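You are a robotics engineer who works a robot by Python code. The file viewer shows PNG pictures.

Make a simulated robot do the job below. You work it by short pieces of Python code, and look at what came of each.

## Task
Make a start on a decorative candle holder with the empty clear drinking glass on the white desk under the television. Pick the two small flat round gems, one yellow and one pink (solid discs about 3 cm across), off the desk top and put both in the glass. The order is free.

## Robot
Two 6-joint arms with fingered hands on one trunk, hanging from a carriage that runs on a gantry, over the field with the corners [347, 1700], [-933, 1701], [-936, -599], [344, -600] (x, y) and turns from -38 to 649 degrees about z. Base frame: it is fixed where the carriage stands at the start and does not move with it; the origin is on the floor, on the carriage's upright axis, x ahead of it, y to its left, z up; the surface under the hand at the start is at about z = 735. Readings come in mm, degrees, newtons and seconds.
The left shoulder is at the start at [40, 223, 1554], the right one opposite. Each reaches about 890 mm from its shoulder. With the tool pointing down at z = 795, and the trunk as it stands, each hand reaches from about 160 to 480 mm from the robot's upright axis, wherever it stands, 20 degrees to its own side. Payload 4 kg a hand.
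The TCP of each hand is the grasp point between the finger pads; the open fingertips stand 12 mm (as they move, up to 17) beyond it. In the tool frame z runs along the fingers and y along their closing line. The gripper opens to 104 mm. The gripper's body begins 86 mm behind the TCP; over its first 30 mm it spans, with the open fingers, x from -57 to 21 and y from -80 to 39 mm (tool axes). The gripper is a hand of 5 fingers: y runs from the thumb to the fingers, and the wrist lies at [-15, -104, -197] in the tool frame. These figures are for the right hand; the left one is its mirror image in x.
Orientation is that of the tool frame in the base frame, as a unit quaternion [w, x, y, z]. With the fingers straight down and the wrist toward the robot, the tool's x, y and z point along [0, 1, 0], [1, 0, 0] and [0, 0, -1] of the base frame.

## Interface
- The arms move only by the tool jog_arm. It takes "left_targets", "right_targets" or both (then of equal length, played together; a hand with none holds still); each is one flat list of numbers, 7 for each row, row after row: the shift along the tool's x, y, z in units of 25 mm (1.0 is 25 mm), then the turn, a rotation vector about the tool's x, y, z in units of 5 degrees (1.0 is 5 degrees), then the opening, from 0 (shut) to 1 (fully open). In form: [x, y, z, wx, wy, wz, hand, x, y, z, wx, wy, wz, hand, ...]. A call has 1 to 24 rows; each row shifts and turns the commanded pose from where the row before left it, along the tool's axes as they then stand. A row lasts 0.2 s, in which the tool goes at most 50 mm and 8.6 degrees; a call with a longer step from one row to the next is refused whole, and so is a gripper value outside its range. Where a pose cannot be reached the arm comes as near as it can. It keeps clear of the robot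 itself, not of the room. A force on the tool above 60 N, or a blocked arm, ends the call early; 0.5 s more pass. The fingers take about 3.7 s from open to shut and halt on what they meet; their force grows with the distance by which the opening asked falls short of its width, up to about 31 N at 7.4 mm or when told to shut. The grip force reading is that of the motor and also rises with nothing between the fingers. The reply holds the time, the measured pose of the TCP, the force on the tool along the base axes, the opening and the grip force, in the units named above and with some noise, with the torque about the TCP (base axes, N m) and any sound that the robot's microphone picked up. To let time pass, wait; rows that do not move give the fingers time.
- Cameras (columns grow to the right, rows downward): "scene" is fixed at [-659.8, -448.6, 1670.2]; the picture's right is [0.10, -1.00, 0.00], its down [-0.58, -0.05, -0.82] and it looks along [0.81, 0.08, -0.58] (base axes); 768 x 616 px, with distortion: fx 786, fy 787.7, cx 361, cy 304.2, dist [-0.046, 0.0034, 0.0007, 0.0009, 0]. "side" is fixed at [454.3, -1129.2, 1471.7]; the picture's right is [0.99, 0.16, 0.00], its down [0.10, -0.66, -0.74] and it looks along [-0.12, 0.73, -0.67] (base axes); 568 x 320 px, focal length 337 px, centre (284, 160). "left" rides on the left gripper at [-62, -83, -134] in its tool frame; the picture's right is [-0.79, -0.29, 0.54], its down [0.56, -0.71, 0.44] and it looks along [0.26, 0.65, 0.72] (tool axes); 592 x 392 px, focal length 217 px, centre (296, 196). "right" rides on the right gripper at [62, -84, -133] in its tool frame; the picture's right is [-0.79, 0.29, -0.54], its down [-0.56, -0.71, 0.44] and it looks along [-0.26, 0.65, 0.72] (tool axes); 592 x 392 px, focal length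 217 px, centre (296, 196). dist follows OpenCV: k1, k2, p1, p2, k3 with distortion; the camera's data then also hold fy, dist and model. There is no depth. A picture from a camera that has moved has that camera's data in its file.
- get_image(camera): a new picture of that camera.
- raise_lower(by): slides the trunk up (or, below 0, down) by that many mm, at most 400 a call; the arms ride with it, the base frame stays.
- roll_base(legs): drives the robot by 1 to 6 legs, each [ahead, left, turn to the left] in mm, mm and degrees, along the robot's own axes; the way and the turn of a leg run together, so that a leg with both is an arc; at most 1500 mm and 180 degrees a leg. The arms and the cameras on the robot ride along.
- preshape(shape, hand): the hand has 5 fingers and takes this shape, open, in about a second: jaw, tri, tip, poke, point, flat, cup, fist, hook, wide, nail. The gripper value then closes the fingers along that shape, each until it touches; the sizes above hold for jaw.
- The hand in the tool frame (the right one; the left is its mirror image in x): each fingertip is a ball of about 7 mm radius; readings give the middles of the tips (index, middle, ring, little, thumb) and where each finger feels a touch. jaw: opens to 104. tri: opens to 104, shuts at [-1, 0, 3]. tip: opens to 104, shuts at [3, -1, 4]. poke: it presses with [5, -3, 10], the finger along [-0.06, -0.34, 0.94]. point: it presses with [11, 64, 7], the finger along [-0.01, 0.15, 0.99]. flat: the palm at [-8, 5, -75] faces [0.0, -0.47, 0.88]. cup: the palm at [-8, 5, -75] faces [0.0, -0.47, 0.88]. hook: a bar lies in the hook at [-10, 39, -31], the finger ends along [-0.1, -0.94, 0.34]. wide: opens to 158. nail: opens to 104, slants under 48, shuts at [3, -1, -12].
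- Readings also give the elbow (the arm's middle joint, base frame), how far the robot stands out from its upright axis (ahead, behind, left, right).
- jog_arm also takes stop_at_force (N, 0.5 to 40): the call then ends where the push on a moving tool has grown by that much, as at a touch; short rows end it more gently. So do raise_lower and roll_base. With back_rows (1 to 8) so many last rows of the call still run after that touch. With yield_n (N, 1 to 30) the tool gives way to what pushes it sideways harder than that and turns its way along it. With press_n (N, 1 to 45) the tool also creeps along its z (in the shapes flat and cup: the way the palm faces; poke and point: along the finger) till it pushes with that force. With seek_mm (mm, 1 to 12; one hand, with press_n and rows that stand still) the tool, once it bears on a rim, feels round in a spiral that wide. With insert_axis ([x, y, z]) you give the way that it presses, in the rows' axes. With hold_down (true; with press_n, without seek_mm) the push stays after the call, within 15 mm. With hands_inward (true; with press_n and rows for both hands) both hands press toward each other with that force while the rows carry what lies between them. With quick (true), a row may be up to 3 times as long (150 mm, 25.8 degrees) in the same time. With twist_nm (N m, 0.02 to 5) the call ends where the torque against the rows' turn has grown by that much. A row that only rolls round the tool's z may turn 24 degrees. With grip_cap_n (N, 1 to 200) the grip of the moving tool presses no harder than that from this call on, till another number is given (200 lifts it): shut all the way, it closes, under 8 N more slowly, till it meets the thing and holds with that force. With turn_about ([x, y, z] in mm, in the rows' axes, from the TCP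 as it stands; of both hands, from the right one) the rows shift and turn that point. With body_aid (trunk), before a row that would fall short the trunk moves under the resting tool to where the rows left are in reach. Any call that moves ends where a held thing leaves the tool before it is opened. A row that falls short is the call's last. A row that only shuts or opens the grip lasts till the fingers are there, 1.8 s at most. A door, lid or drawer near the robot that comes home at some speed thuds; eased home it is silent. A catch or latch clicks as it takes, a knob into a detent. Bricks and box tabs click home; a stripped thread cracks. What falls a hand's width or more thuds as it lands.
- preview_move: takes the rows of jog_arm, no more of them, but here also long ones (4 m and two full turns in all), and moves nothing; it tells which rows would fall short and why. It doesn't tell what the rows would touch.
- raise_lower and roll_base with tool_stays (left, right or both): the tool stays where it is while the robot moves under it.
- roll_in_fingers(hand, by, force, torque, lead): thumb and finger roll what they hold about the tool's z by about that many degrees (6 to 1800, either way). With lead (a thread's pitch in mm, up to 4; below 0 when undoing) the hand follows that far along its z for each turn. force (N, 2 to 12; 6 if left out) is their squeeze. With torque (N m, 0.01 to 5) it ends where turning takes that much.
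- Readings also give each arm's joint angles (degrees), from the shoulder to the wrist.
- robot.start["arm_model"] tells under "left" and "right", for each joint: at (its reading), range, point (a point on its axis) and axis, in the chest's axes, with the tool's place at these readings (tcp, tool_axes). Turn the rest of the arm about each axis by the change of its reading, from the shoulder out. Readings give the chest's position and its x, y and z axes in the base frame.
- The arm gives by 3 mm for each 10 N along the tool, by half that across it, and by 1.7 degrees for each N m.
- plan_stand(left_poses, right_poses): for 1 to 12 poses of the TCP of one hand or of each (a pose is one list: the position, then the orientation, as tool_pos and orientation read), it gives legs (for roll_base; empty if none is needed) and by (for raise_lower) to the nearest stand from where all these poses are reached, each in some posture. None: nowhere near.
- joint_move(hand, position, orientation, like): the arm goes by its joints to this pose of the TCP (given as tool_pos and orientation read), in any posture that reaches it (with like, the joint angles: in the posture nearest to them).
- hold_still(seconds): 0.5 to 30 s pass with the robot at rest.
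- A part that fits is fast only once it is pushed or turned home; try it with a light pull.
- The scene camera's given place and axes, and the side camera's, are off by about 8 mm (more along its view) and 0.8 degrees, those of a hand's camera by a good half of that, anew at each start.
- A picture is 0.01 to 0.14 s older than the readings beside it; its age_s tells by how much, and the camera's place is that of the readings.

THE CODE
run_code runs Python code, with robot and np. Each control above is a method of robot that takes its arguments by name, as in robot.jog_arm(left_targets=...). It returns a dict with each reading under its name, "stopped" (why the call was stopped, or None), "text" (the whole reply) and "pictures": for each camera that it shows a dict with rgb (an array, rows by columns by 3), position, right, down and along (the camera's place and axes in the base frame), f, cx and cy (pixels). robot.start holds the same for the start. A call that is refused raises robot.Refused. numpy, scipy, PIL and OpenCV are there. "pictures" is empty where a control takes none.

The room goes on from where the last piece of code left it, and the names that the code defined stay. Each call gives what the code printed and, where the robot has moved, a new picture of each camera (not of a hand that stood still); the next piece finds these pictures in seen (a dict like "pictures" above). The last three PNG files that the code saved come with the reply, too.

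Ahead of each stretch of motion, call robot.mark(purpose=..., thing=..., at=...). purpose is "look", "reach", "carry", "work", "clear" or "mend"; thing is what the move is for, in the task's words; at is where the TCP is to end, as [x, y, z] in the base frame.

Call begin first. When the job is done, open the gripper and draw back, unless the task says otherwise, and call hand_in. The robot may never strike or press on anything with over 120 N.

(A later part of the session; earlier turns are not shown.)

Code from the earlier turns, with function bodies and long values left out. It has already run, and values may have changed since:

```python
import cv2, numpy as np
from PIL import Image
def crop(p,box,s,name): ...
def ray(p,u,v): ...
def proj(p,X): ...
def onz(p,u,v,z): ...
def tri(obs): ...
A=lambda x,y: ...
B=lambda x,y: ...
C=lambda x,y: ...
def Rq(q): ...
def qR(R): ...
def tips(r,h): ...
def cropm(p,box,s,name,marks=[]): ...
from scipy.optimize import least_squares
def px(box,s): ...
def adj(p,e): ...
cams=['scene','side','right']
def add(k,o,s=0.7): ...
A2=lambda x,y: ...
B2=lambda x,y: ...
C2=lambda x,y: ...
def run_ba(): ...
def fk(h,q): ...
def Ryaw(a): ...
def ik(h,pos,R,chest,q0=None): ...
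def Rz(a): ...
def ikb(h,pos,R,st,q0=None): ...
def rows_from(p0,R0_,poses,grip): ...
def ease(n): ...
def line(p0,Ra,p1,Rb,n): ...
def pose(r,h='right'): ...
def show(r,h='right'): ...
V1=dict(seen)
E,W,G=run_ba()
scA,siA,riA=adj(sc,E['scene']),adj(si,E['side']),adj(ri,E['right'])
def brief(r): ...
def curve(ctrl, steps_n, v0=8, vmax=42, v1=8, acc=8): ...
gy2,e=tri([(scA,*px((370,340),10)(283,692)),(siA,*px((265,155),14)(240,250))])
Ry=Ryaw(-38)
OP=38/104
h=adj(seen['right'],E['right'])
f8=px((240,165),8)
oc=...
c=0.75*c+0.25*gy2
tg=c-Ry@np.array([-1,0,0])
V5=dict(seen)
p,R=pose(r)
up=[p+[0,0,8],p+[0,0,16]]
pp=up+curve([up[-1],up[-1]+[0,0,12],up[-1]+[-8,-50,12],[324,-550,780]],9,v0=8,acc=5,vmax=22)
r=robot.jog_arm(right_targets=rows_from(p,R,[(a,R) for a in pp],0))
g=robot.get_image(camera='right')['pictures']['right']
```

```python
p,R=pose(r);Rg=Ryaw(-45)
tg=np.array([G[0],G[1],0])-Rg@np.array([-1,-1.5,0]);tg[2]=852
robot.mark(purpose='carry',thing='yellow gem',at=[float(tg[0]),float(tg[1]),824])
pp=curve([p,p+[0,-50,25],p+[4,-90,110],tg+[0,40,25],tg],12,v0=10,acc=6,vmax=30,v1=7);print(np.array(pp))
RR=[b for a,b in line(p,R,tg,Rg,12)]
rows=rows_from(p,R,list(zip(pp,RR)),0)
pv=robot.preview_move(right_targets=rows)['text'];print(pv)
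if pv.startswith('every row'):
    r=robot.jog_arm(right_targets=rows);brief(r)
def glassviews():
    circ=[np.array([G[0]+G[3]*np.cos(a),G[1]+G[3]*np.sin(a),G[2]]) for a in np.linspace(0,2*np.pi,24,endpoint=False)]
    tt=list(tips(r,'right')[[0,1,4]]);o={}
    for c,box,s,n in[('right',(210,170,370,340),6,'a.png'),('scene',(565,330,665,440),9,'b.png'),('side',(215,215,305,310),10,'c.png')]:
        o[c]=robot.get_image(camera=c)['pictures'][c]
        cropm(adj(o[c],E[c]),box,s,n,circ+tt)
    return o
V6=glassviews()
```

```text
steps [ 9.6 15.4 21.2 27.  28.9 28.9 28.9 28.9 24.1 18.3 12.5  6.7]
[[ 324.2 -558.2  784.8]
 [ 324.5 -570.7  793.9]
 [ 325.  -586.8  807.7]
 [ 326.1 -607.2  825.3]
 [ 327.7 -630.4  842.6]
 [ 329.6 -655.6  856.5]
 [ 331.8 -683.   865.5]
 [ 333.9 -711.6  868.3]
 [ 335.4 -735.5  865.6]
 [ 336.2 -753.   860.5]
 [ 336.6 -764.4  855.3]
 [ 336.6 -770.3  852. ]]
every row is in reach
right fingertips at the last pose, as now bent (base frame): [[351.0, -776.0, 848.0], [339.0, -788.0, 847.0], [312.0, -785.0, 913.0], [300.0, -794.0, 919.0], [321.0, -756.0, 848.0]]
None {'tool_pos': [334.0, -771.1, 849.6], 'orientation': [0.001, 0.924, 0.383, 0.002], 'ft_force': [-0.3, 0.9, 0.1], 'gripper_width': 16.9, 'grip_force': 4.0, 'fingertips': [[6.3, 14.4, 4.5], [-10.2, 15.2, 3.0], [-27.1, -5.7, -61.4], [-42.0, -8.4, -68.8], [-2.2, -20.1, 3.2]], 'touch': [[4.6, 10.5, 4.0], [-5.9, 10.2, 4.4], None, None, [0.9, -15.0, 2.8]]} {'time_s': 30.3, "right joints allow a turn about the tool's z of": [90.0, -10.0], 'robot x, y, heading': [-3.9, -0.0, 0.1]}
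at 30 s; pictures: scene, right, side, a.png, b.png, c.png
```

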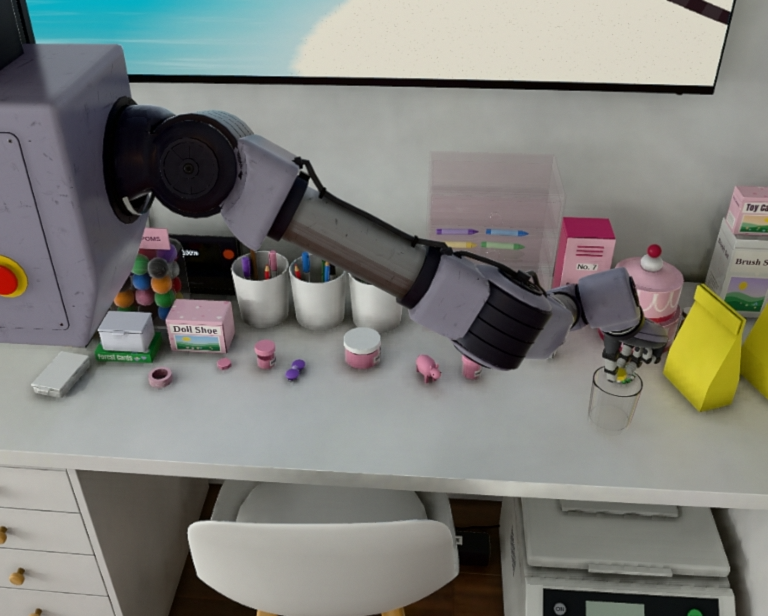

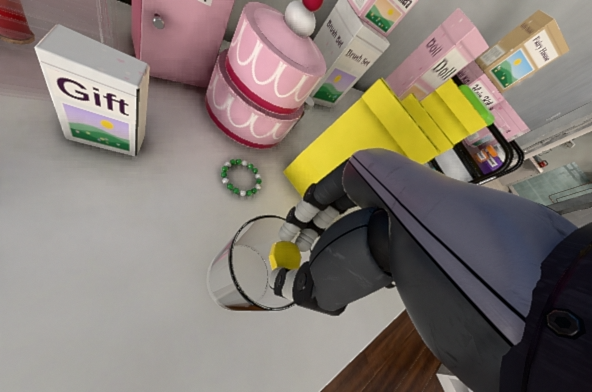

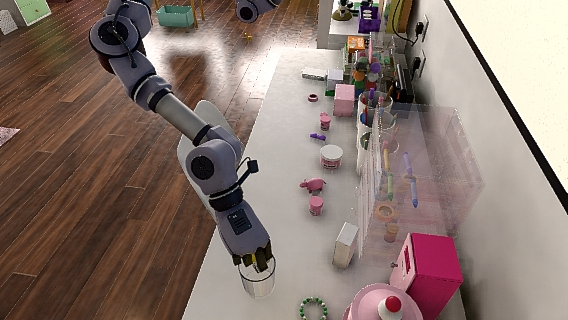

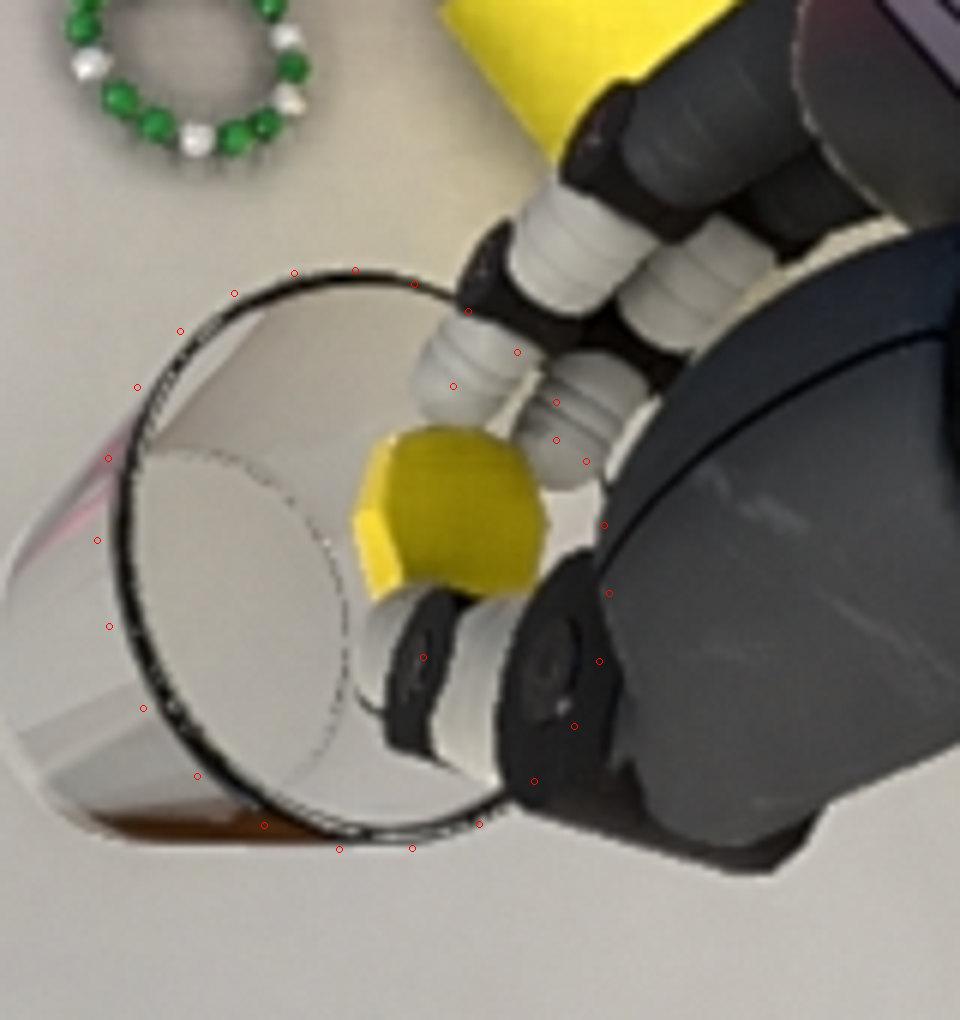

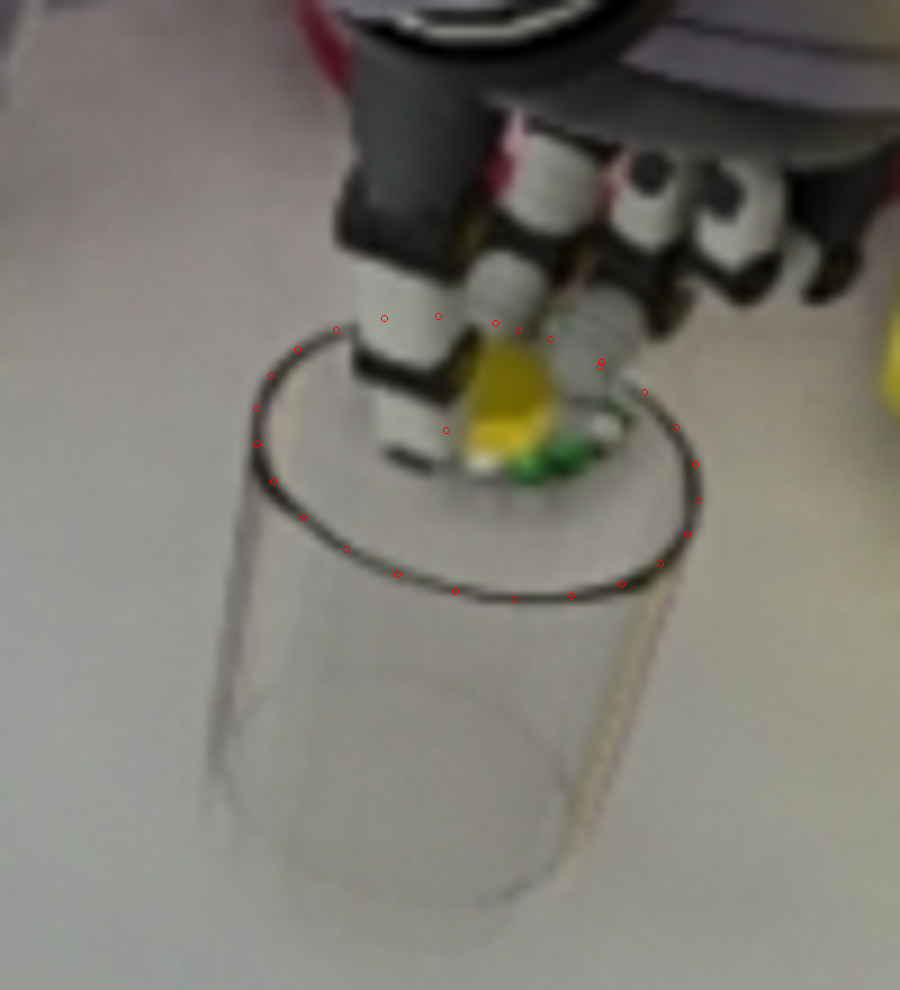

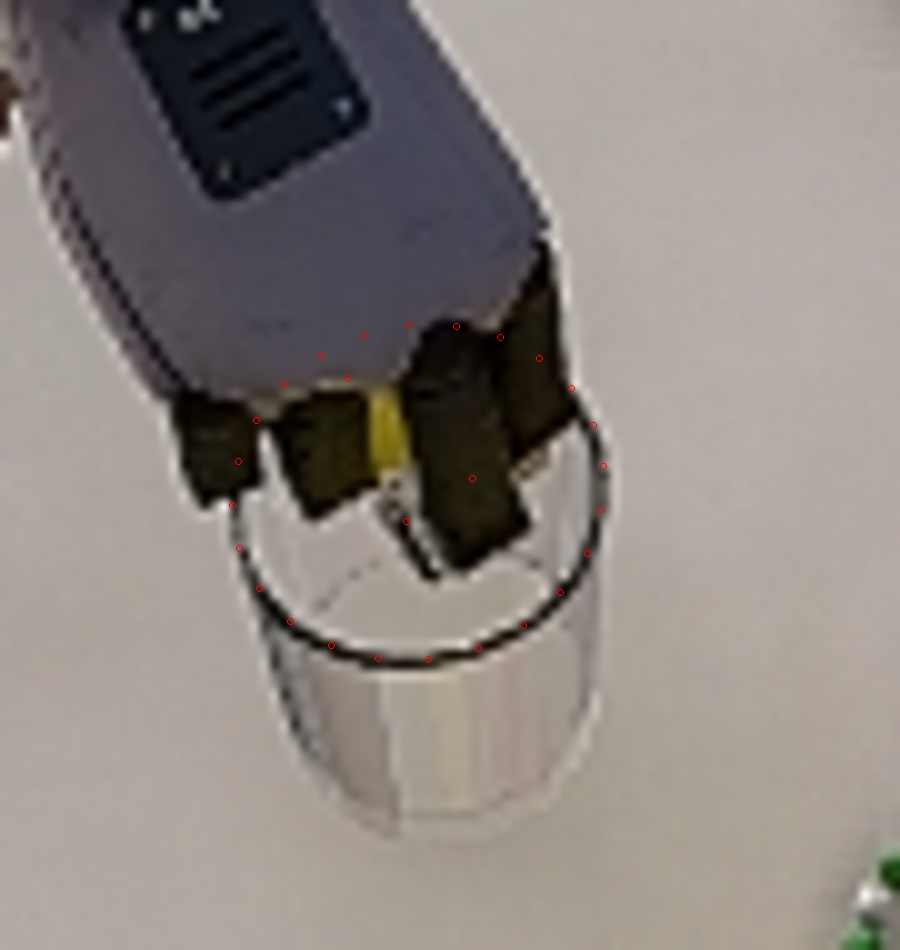

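```python
def fitrim(pic,r,pp,f):
    h=adj(pic,E['right']);p,R=pose(r)
    o=least_squares(lambda x:[np.linalg.norm(onz(h,*f(*a),x[2])[:2]-x[:2])-G[3] for a in pp],G[:3])
    print('rim',o.x,'tool',R.T@(o.x-p),o.fun);return o.x
f6=px((210,170),6)
rimc=fitrim(V6['right'],r,[(355,276),(445,297),(250,305),(170,378),(127,470),(122,560),(160,695),(230,783),(330,832),(400,836),(480,812),(607,497)],f6)
h=adj(V6['right'],E['right']);p,R=pose(r)
def onplane_x(h,uv,x):
    o,d=ray(h,*uv);o=R.T@(o-p);d=R.T@d;return o+d*(x-o[0])/d[0]
print('DIP',onplane_x(h,f6(483,270),16),'PIP',onplane_x(h,f6(595,135),20),'IP',onplane_x(h,f6(417,665),8),'MCP',onplane_x(h,f6(547,662),11))
```

```text
rim [ 334.7 -774.3  823.2] tool [-1.8  2.7 26.4] [-0.   0.2 -0.6 -0.4  0.2  0.2  0.4  0.5  0.1 -0.4 -0.8  0.6]
DIP [ 16.   18.5 -15.4] PIP [ 20.   21.5 -43.1] IP [  8.  -29.4 -18.5] MCP [ 11.  -35.6 -49. ]
at 30 s; pictures: none, as the robot has not moved
```

```python
robot.mark(purpose='carry',thing='yellow gem',at=[337,-774,820])
rows=[]
for dx,dy,dz in[(-.3,2.5,8),(-.2,2,10),(0,0,8),(0,0,4)]: rows+=[dx/25,dy/25,dz/25,0,0,0,0]
r=robot.jog_arm(right_targets=rows,stop_at_force=2.5);brief(r)
if r['stopped'] is None:
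    robot.mark(purpose='clear',thing='yellow gem',at=[337,-774,865])
    rG=r
    r=robot.jog_arm(right_targets=[0,0,0,0,0,0,27/104]*2);brief(r)
V7=glassviews()
```

```text
stopped in row 4 (right hand): the force on the tool changed by as much as was asked; the commanded pose now lies on the row's line, as far along as the tool got {'tool_pos': [338.9, -774.8, 827.8], 'orientation': [0.002, 0.924, 0.383, 0.001], 'ft_force': [-0.1, -0.2, 1.6], 'gripper_width': 14.7, 'grip_force': 3.9, 'fingertips': [[6.5, 15.0, 4.1], [-9.2, 14.5, 4.5], [-27.1, -5.7, -61.4], [-42.0, -8.4, -68.8], [0.1, -20.1, 4.2]], 'touch': [[4.4, 10.6, 3.8], [-5.1, 10.9, 3.2], None, None, [0.8, -15.2, 4.2]]} {'time_s': 32.1, "right joints allow a turn about the tool's z of": [80.0, -10.0], 'robot x, y, heading': [-3.9, -0.1, 0.1]}
at 32 s; pictures: scene, right, side, a.png, b.png, c.png
```

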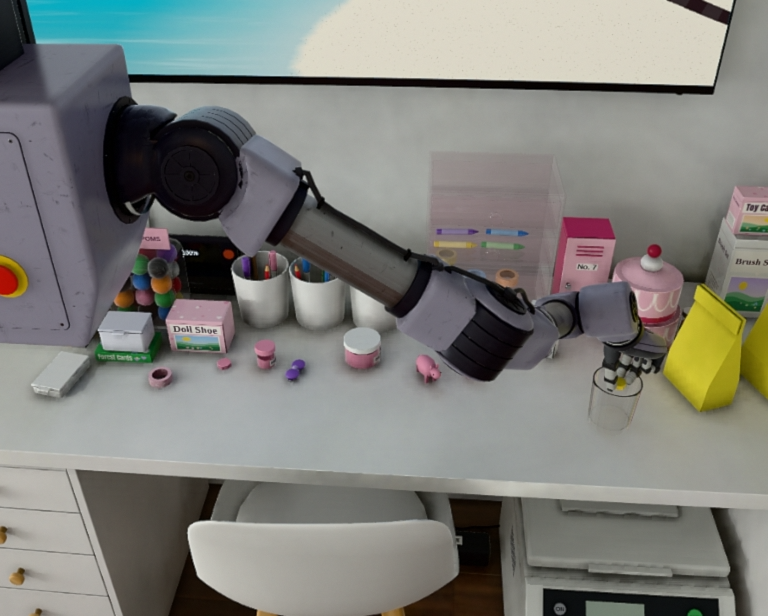

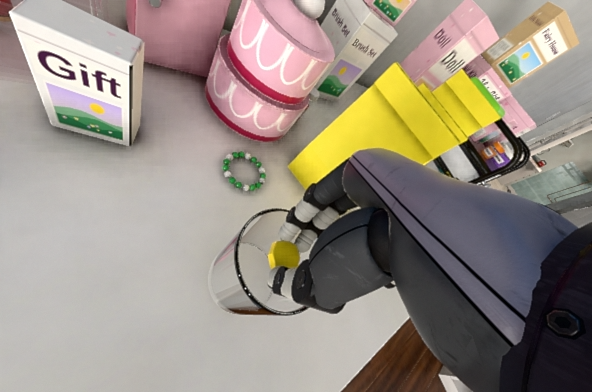

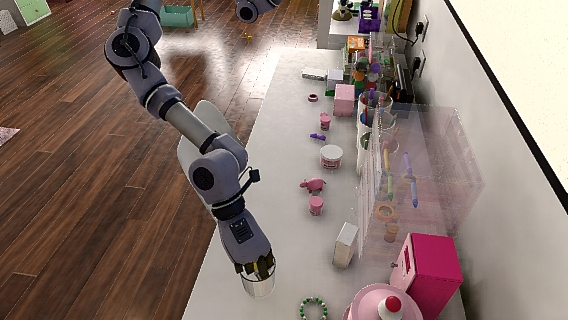

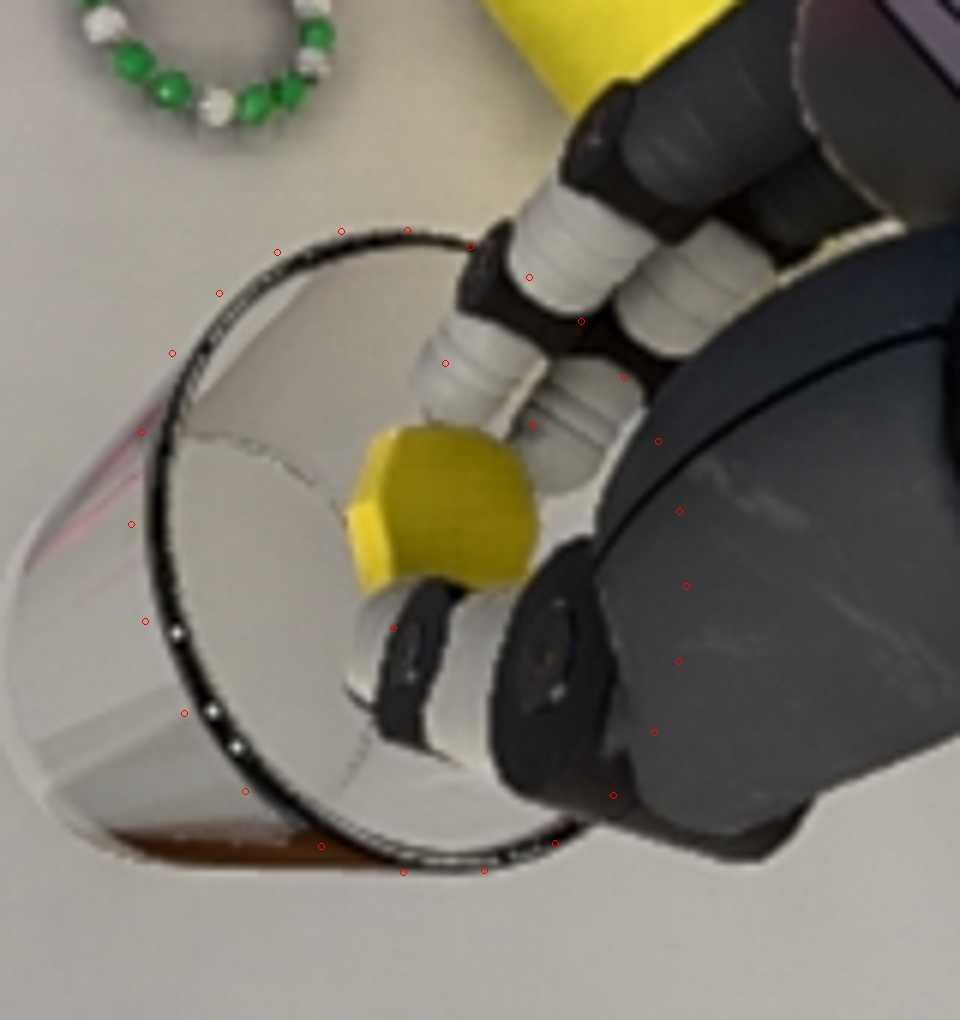

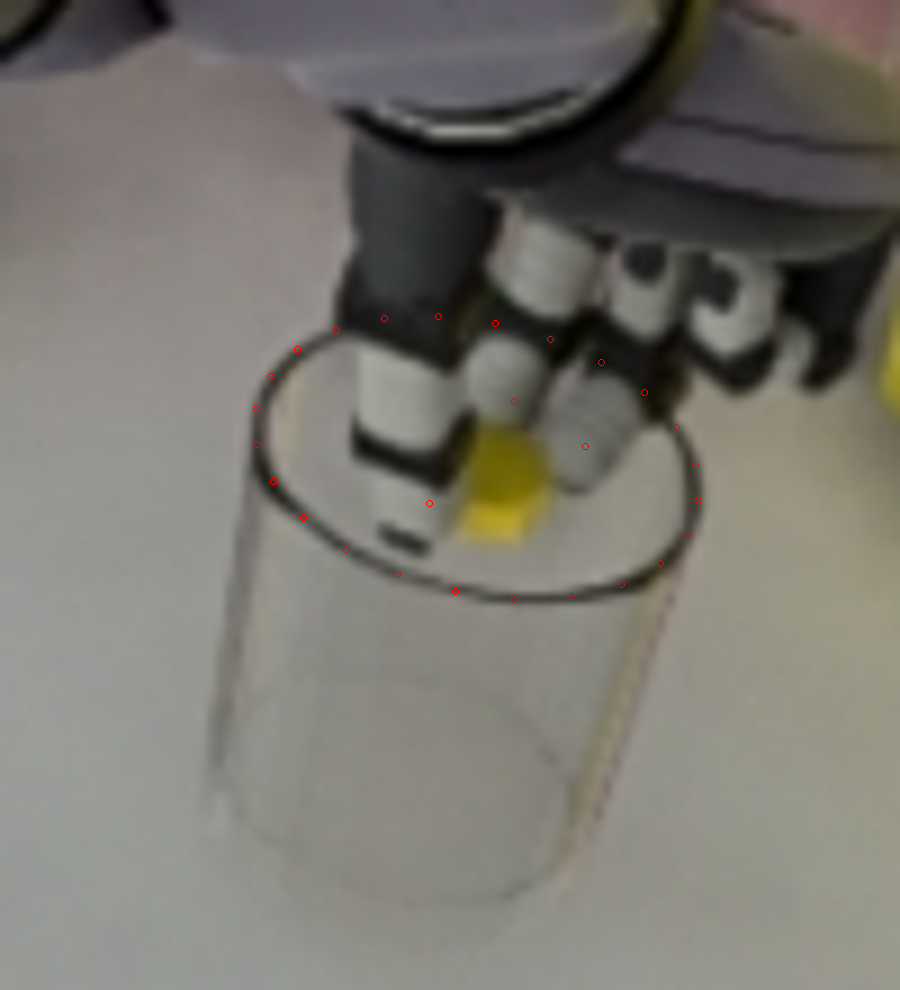

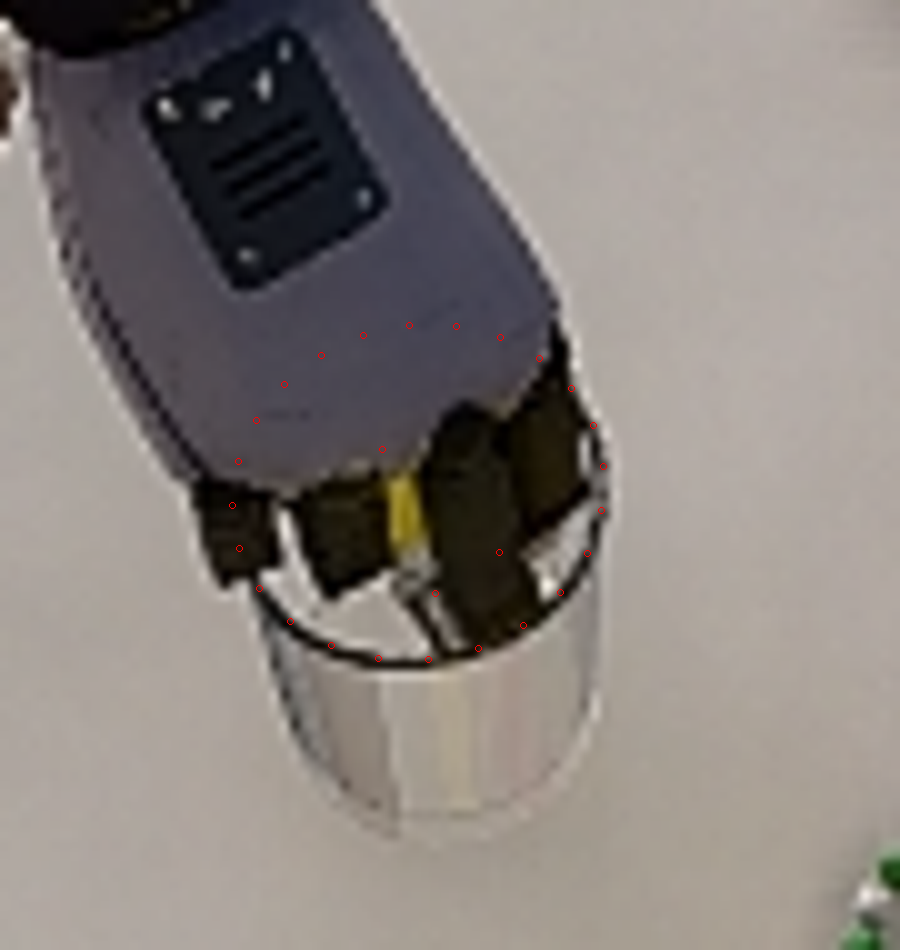

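```python
rimc2=fitrim(V7['right'],r,[(405,236),(465,247),(300,265),(220,330),(172,420),(155,520),(177,633),(237,748),(330,832),(440,864),(520,852),(575,828)],f6)
print(r['right_ft_torque'])
```

```text
rim [ 334.3 -774.2  823.5] tool [-2.8 -3.7  4.2] [ 0.4  0.3 -0.6 -0.4 -0.   0.4  0.   0.1  0.2  0.  -0.3 -0.1]
[-0.01, -0.02, -0.01]
at 32 s; pictures: none, as the robot has not moved
```

```python
robot.mark(purpose='clear',thing='yellow gem',at=[338,-774,865])
r=robot.jog_arm(right_targets=[0,0,0,0,0,0,30/104]*2);brief(r)
V8=glassviews()
```

```text
None {'tool_pos': [338.8, -774.6, 828.1], 'orientation': [0.002, 0.924, 0.383, 0.002], 'ft_force': [0.1, 0.4, 2.1], 'mean force': [-0.57, 0.65, 1.12], 'gripper_width': 30.8, 'grip_force': 0.0, 'fingertips': [[7.4, 22.1, 4.4], [-9.6, 24.2, 3.7], [-25.9, -7.8, -56.3], [-42.3, -9.5, -62.5], [0.2, -23.9, 3.6]], 'touch': [None, [-11.4, 35.5, 3.4], None, None, None]} {'time_s': 34.0, "right joints allow a turn about the tool's z of": [80.0, -10.0], 'robot x, y, heading': [-3.9, -0.0, 0.1]}
at 34 s; pictures: scene, right, side, a.png, b.png, c.png
```

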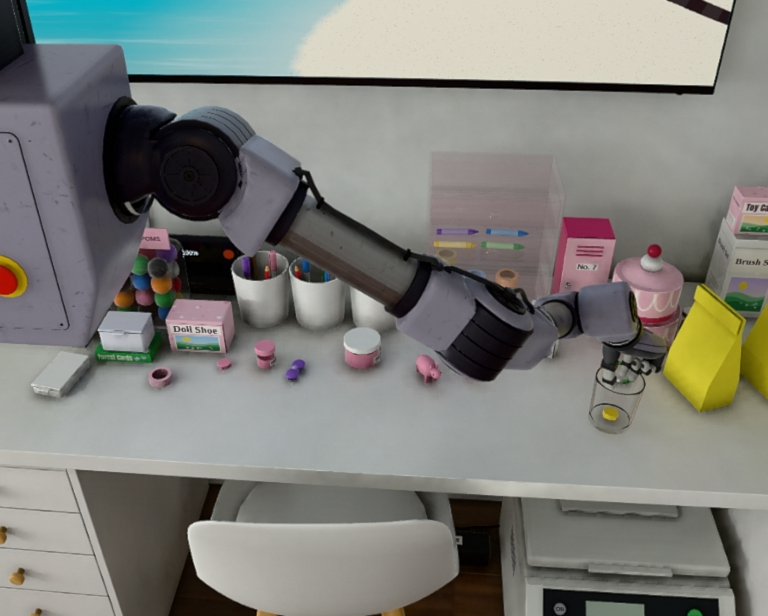

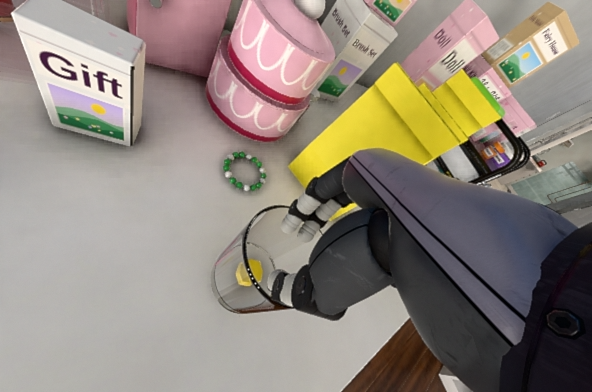

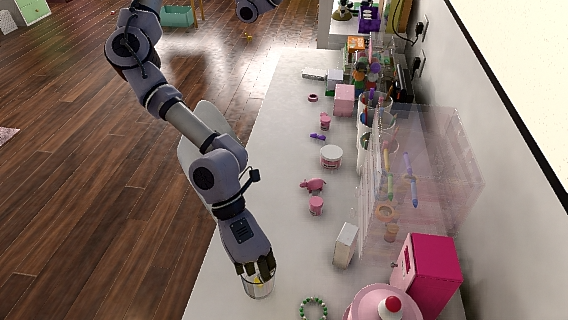

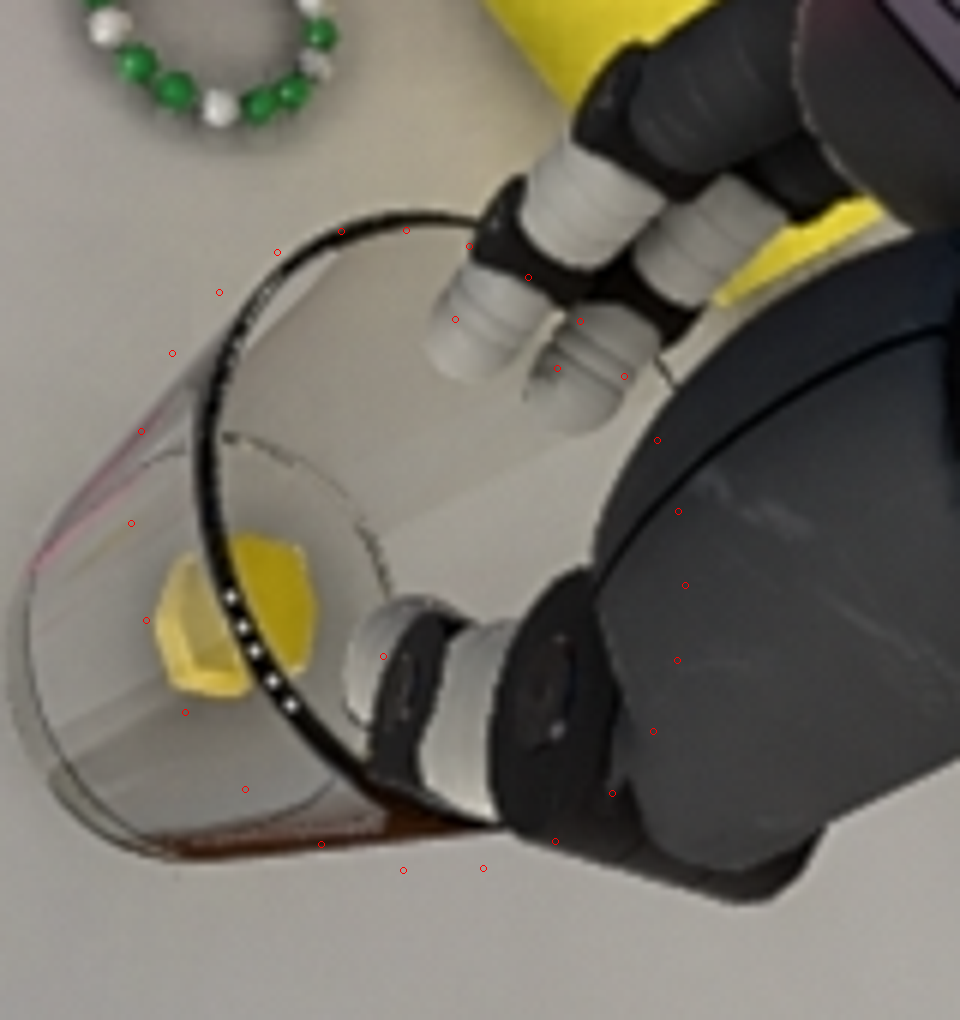

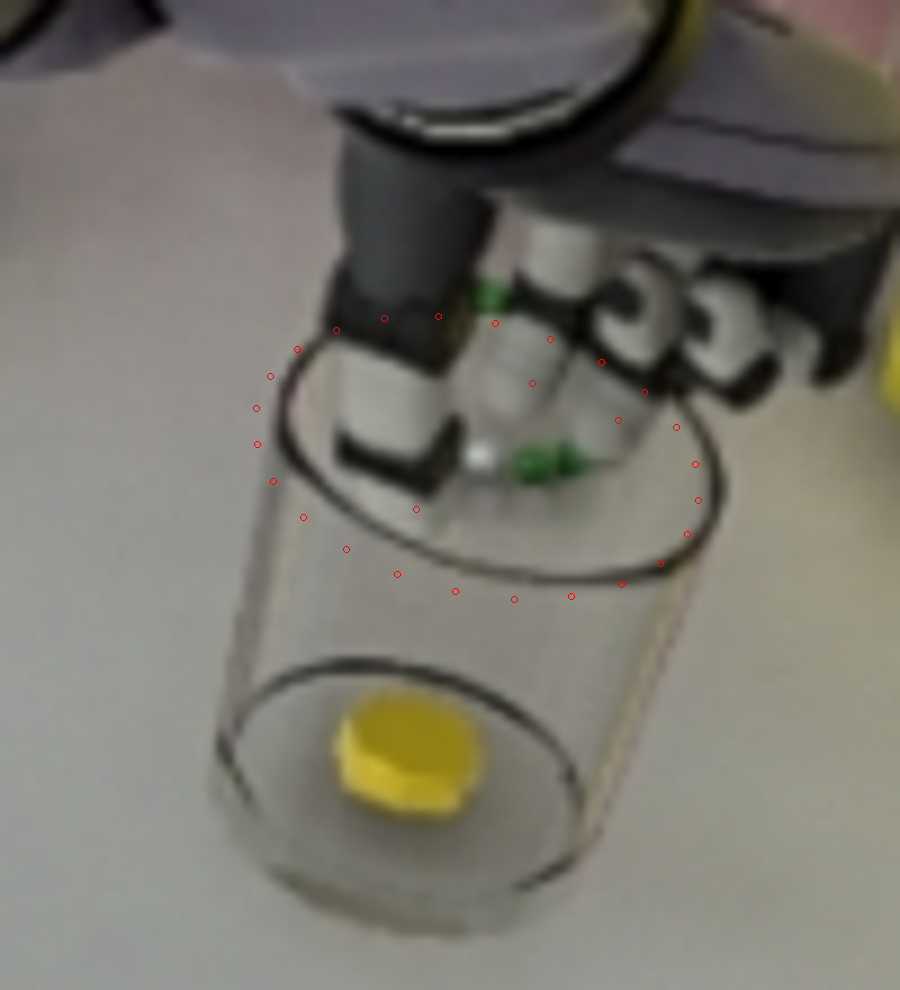

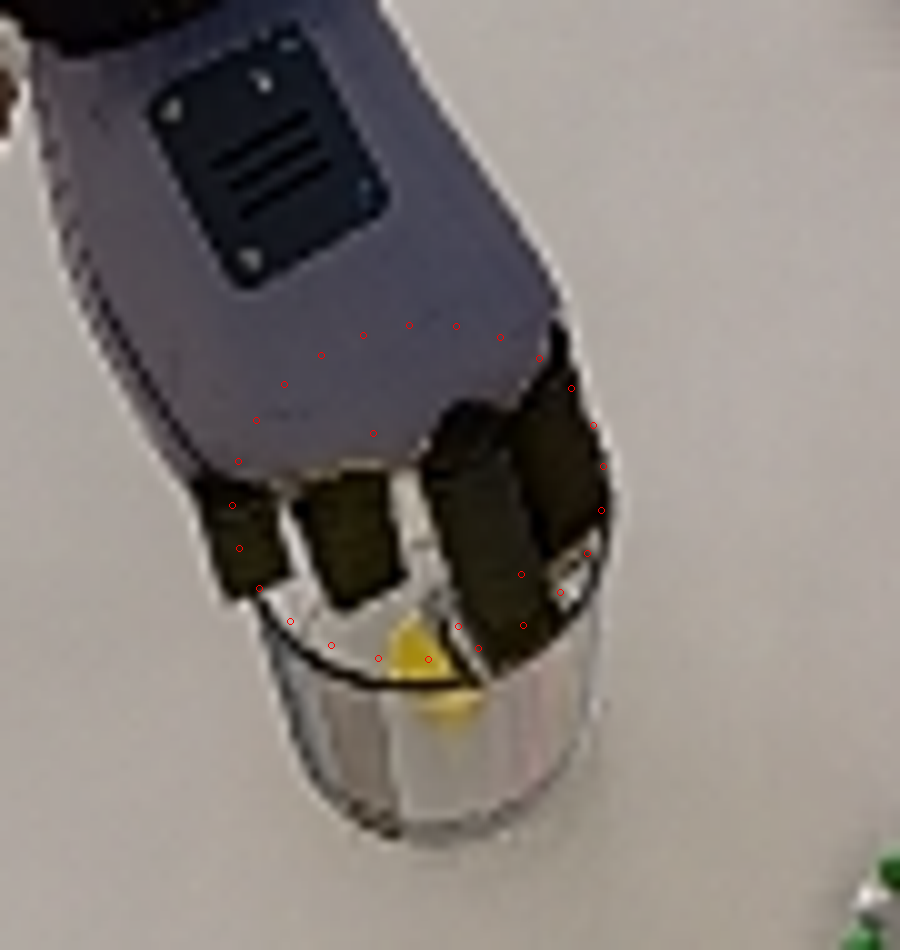

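```python
l1=V1['left']
print('crayons',tri([(scA,46,274),(l1,389,283)]),'clear box',tri([(scA,91,232),(l1,391,203)]),'lamp',tri([(siA,342,13),(l1,212,352)]))
p,R=pose(r);Rp=Ryaw(-47)
robot.mark(purpose='clear',thing='yellow gem',at=[336,-771,850])
st=np.cumsum([(0,-1.5,-1),(0,-1.5,-1.2),(0,-1.5,-1.8),(0,0,-3),(0,0,-6),(0,0,-9)],axis=0)
r=robot.jog_arm(right_targets=rows_from(p,R,[(p+R@s,R) for s in st],30/104));brief(r)
if r['stopped'] is None and 'heard' not in r:
    gp=W['pink'].copy();tp=gp-Rp@np.array([-1,0,0])
    robot.mark(purpose='reach',thing='pink gem',at=[float(tp[0]),float(tp[1]),748])
    p,R=pose(r);tg=np.array([tp[0]-6,tp[1]-250,850])
    pp=curve([p,p+[0,15,25],tg+[-15,-120,15],tg],15,v0=12,acc=9,vmax=42,v1=12)
    rows=rows_from(p,R,list(zip(pp,[b for a,b in line(p,R,tg,Rp,15)])),[30/104]*2+[37/104]*13)
    pv=robot.preview_move(right_targets=rows)['text'];print(pv)
    if pv.startswith('every row'):
        r=robot.jog_arm(right_targets=rows);brief(r)
V9=glassviews()
```

```text
crayons (array([583.6, 306. , 825.6]), [array([0.7, 0.1]), array([-0.9,  0.2])]) clear box (array([725.2, 275.1, 838.3]), [array([-4.9,  1.5]), array([ 4.3, -4.6])]) lamp (array([485.4, 829.6, 806. ]), [array([ 1.5, -2.4]), array([3.1, 4.7])])
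None {'tool_pos': [335.0, -769.9, 850.7], 'orientation': [0.0, 0.924, 0.381, 0.002], 'ft_force': [-0.5, -0.2, -0.3], 'gripper_width': 30.0, 'grip_force': 0.1, 'fingertips': [[7.4, 22.1, 4.4], [-9.5, 21.2, 3.9], [-25.9, -7.8, -56.3], [-42.3, -9.5, -62.5], [0.2, -23.9, 3.6]]} {'time_s': 35.7, "right joints allow a turn about the tool's z of": [90.0, -10.0], 'robot x, y, heading': [-3.9, -0.0, 0.1]}
steps [10.9 19.  27.2 35.4 38.1 38.1 38.1 38.1 38.1 38.1 38.1 35.4 27.2 19.
 10.9]
every row is in reach
right fingertips at the last pose, as now bent (base frame): [[450.0, -343.0, 846.0], [438.0, -355.0, 846.0], [405.0, -344.0, 906.0], [392.0, -353.0, 912.0], [414.0, -315.0, 847.0]]
None {'tool_pos': [429.2, -331.0, 849.9], 'orientation': [0.002, 0.929, 0.369, -0.003], 'ft_force': [0.0, 0.2, 0.5], 'gripper_width': 36.4, 'grip_force': 0.1, 'fingertips': [[8.7, 25.1, 4.8], [-10.4, 25.9, 3.8], [-25.9, -7.8, -56.3], [-42.3, -9.5, -62.5], [-0.2, -27.2, 2.8]]} {'time_s': 39.2, "right joints allow a turn about the tool's z of": [70.0, -160.0], 'robot x, y, heading': [-3.9, -0.0, 0.1]}
at 39 s; pictures: scene, right, side, a.png, b.png, c.png
```

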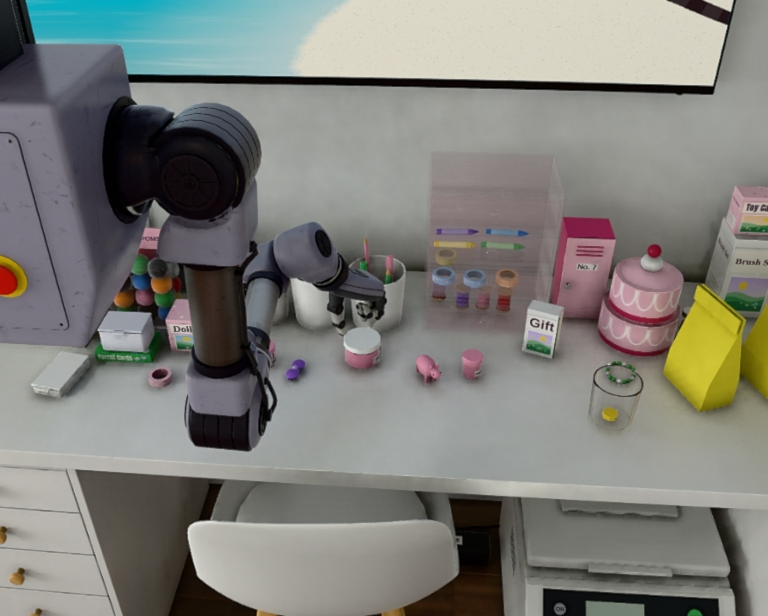

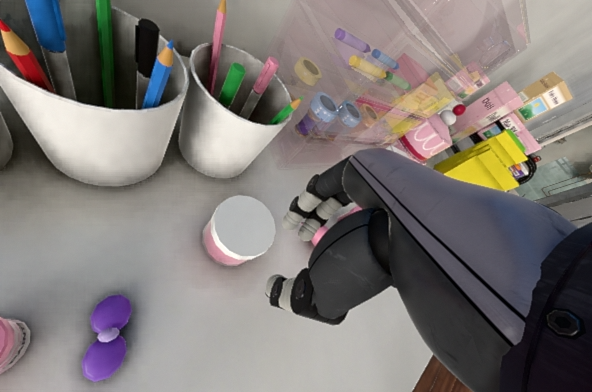

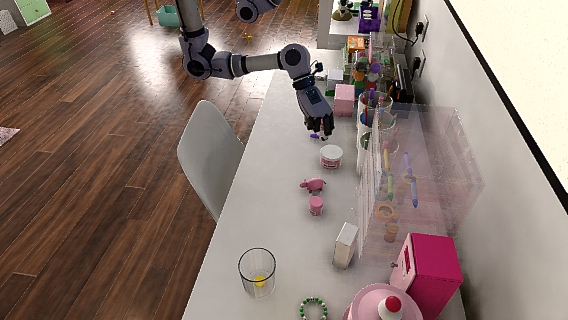

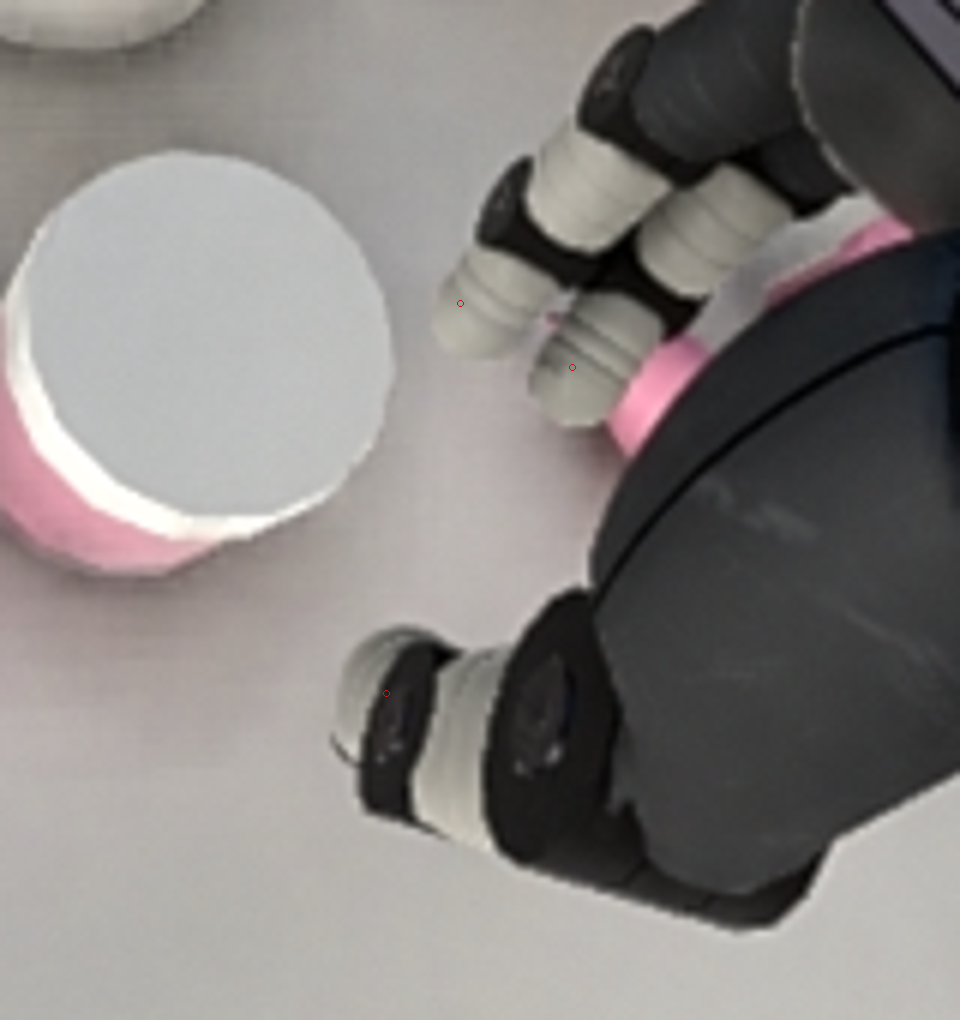

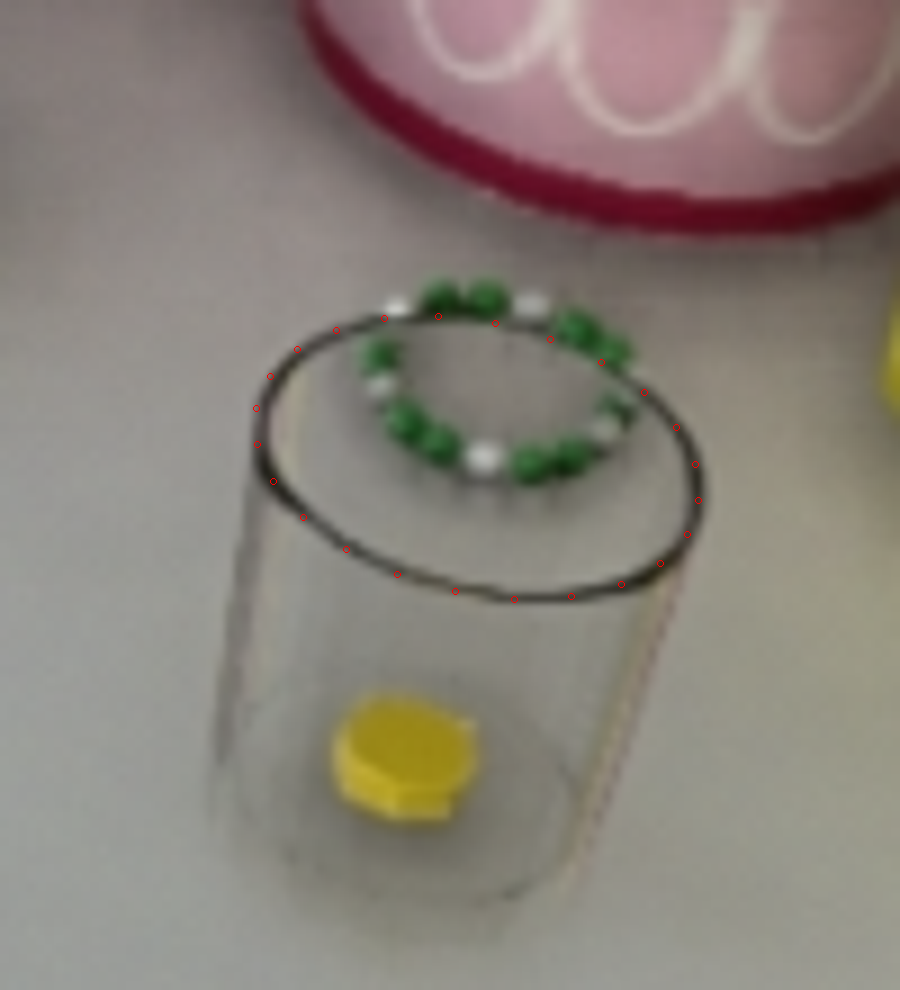

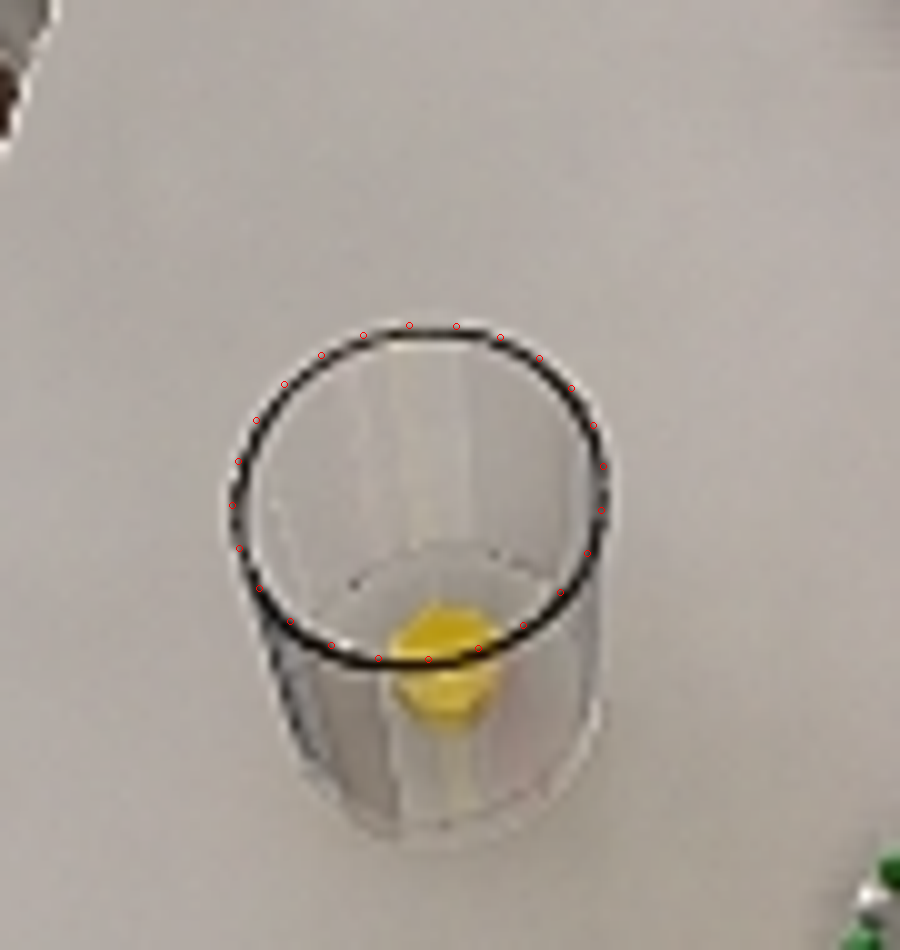

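```python
robot.mark(purpose='reach',thing='pink gem',at=[float(tp[0]),float(tp[1]),748])
r=robot.roll_base(legs=[[0,250,0]]);brief(r);print(r['left_tool_pos'],r['left_ft_force'])
V10={c:robot.get_image(camera=c)['pictures'][c] for c in cams}
cropm(adj(V10['right'],E['right']),(130,140,370,350),5,'a.png',list(tips(r,'right')[[0,1,4]])+[W['pink'],W['smalljar'],W['boxcorner'],[471.3,-80.2,806.5]])
```

```text
None {'tool_pos': [428.8, -81.7, 849.8], 'orientation': [0.0, 0.929, 0.369, -0.002], 'ft_force': [0.1, -0.4, -0.1], 'gripper_width': 36.4, 'grip_force': 0.0, 'fingertips': [[8.7, 25.1, 4.8], [-10.4, 25.9, 3.8], [-25.9, -7.8, -56.3], [-42.3, -9.5, -62.5], [-0.2, -27.2, 2.8]]} {'time_s': 41.4, 'robot x, y, heading': [3.6, 254.9, -0.1]}
[516.1, 513.7, 1013.7] [-0.4, 0.2, -0.4]
at 41 s; pictures: scene, right, left, side, a.png
```

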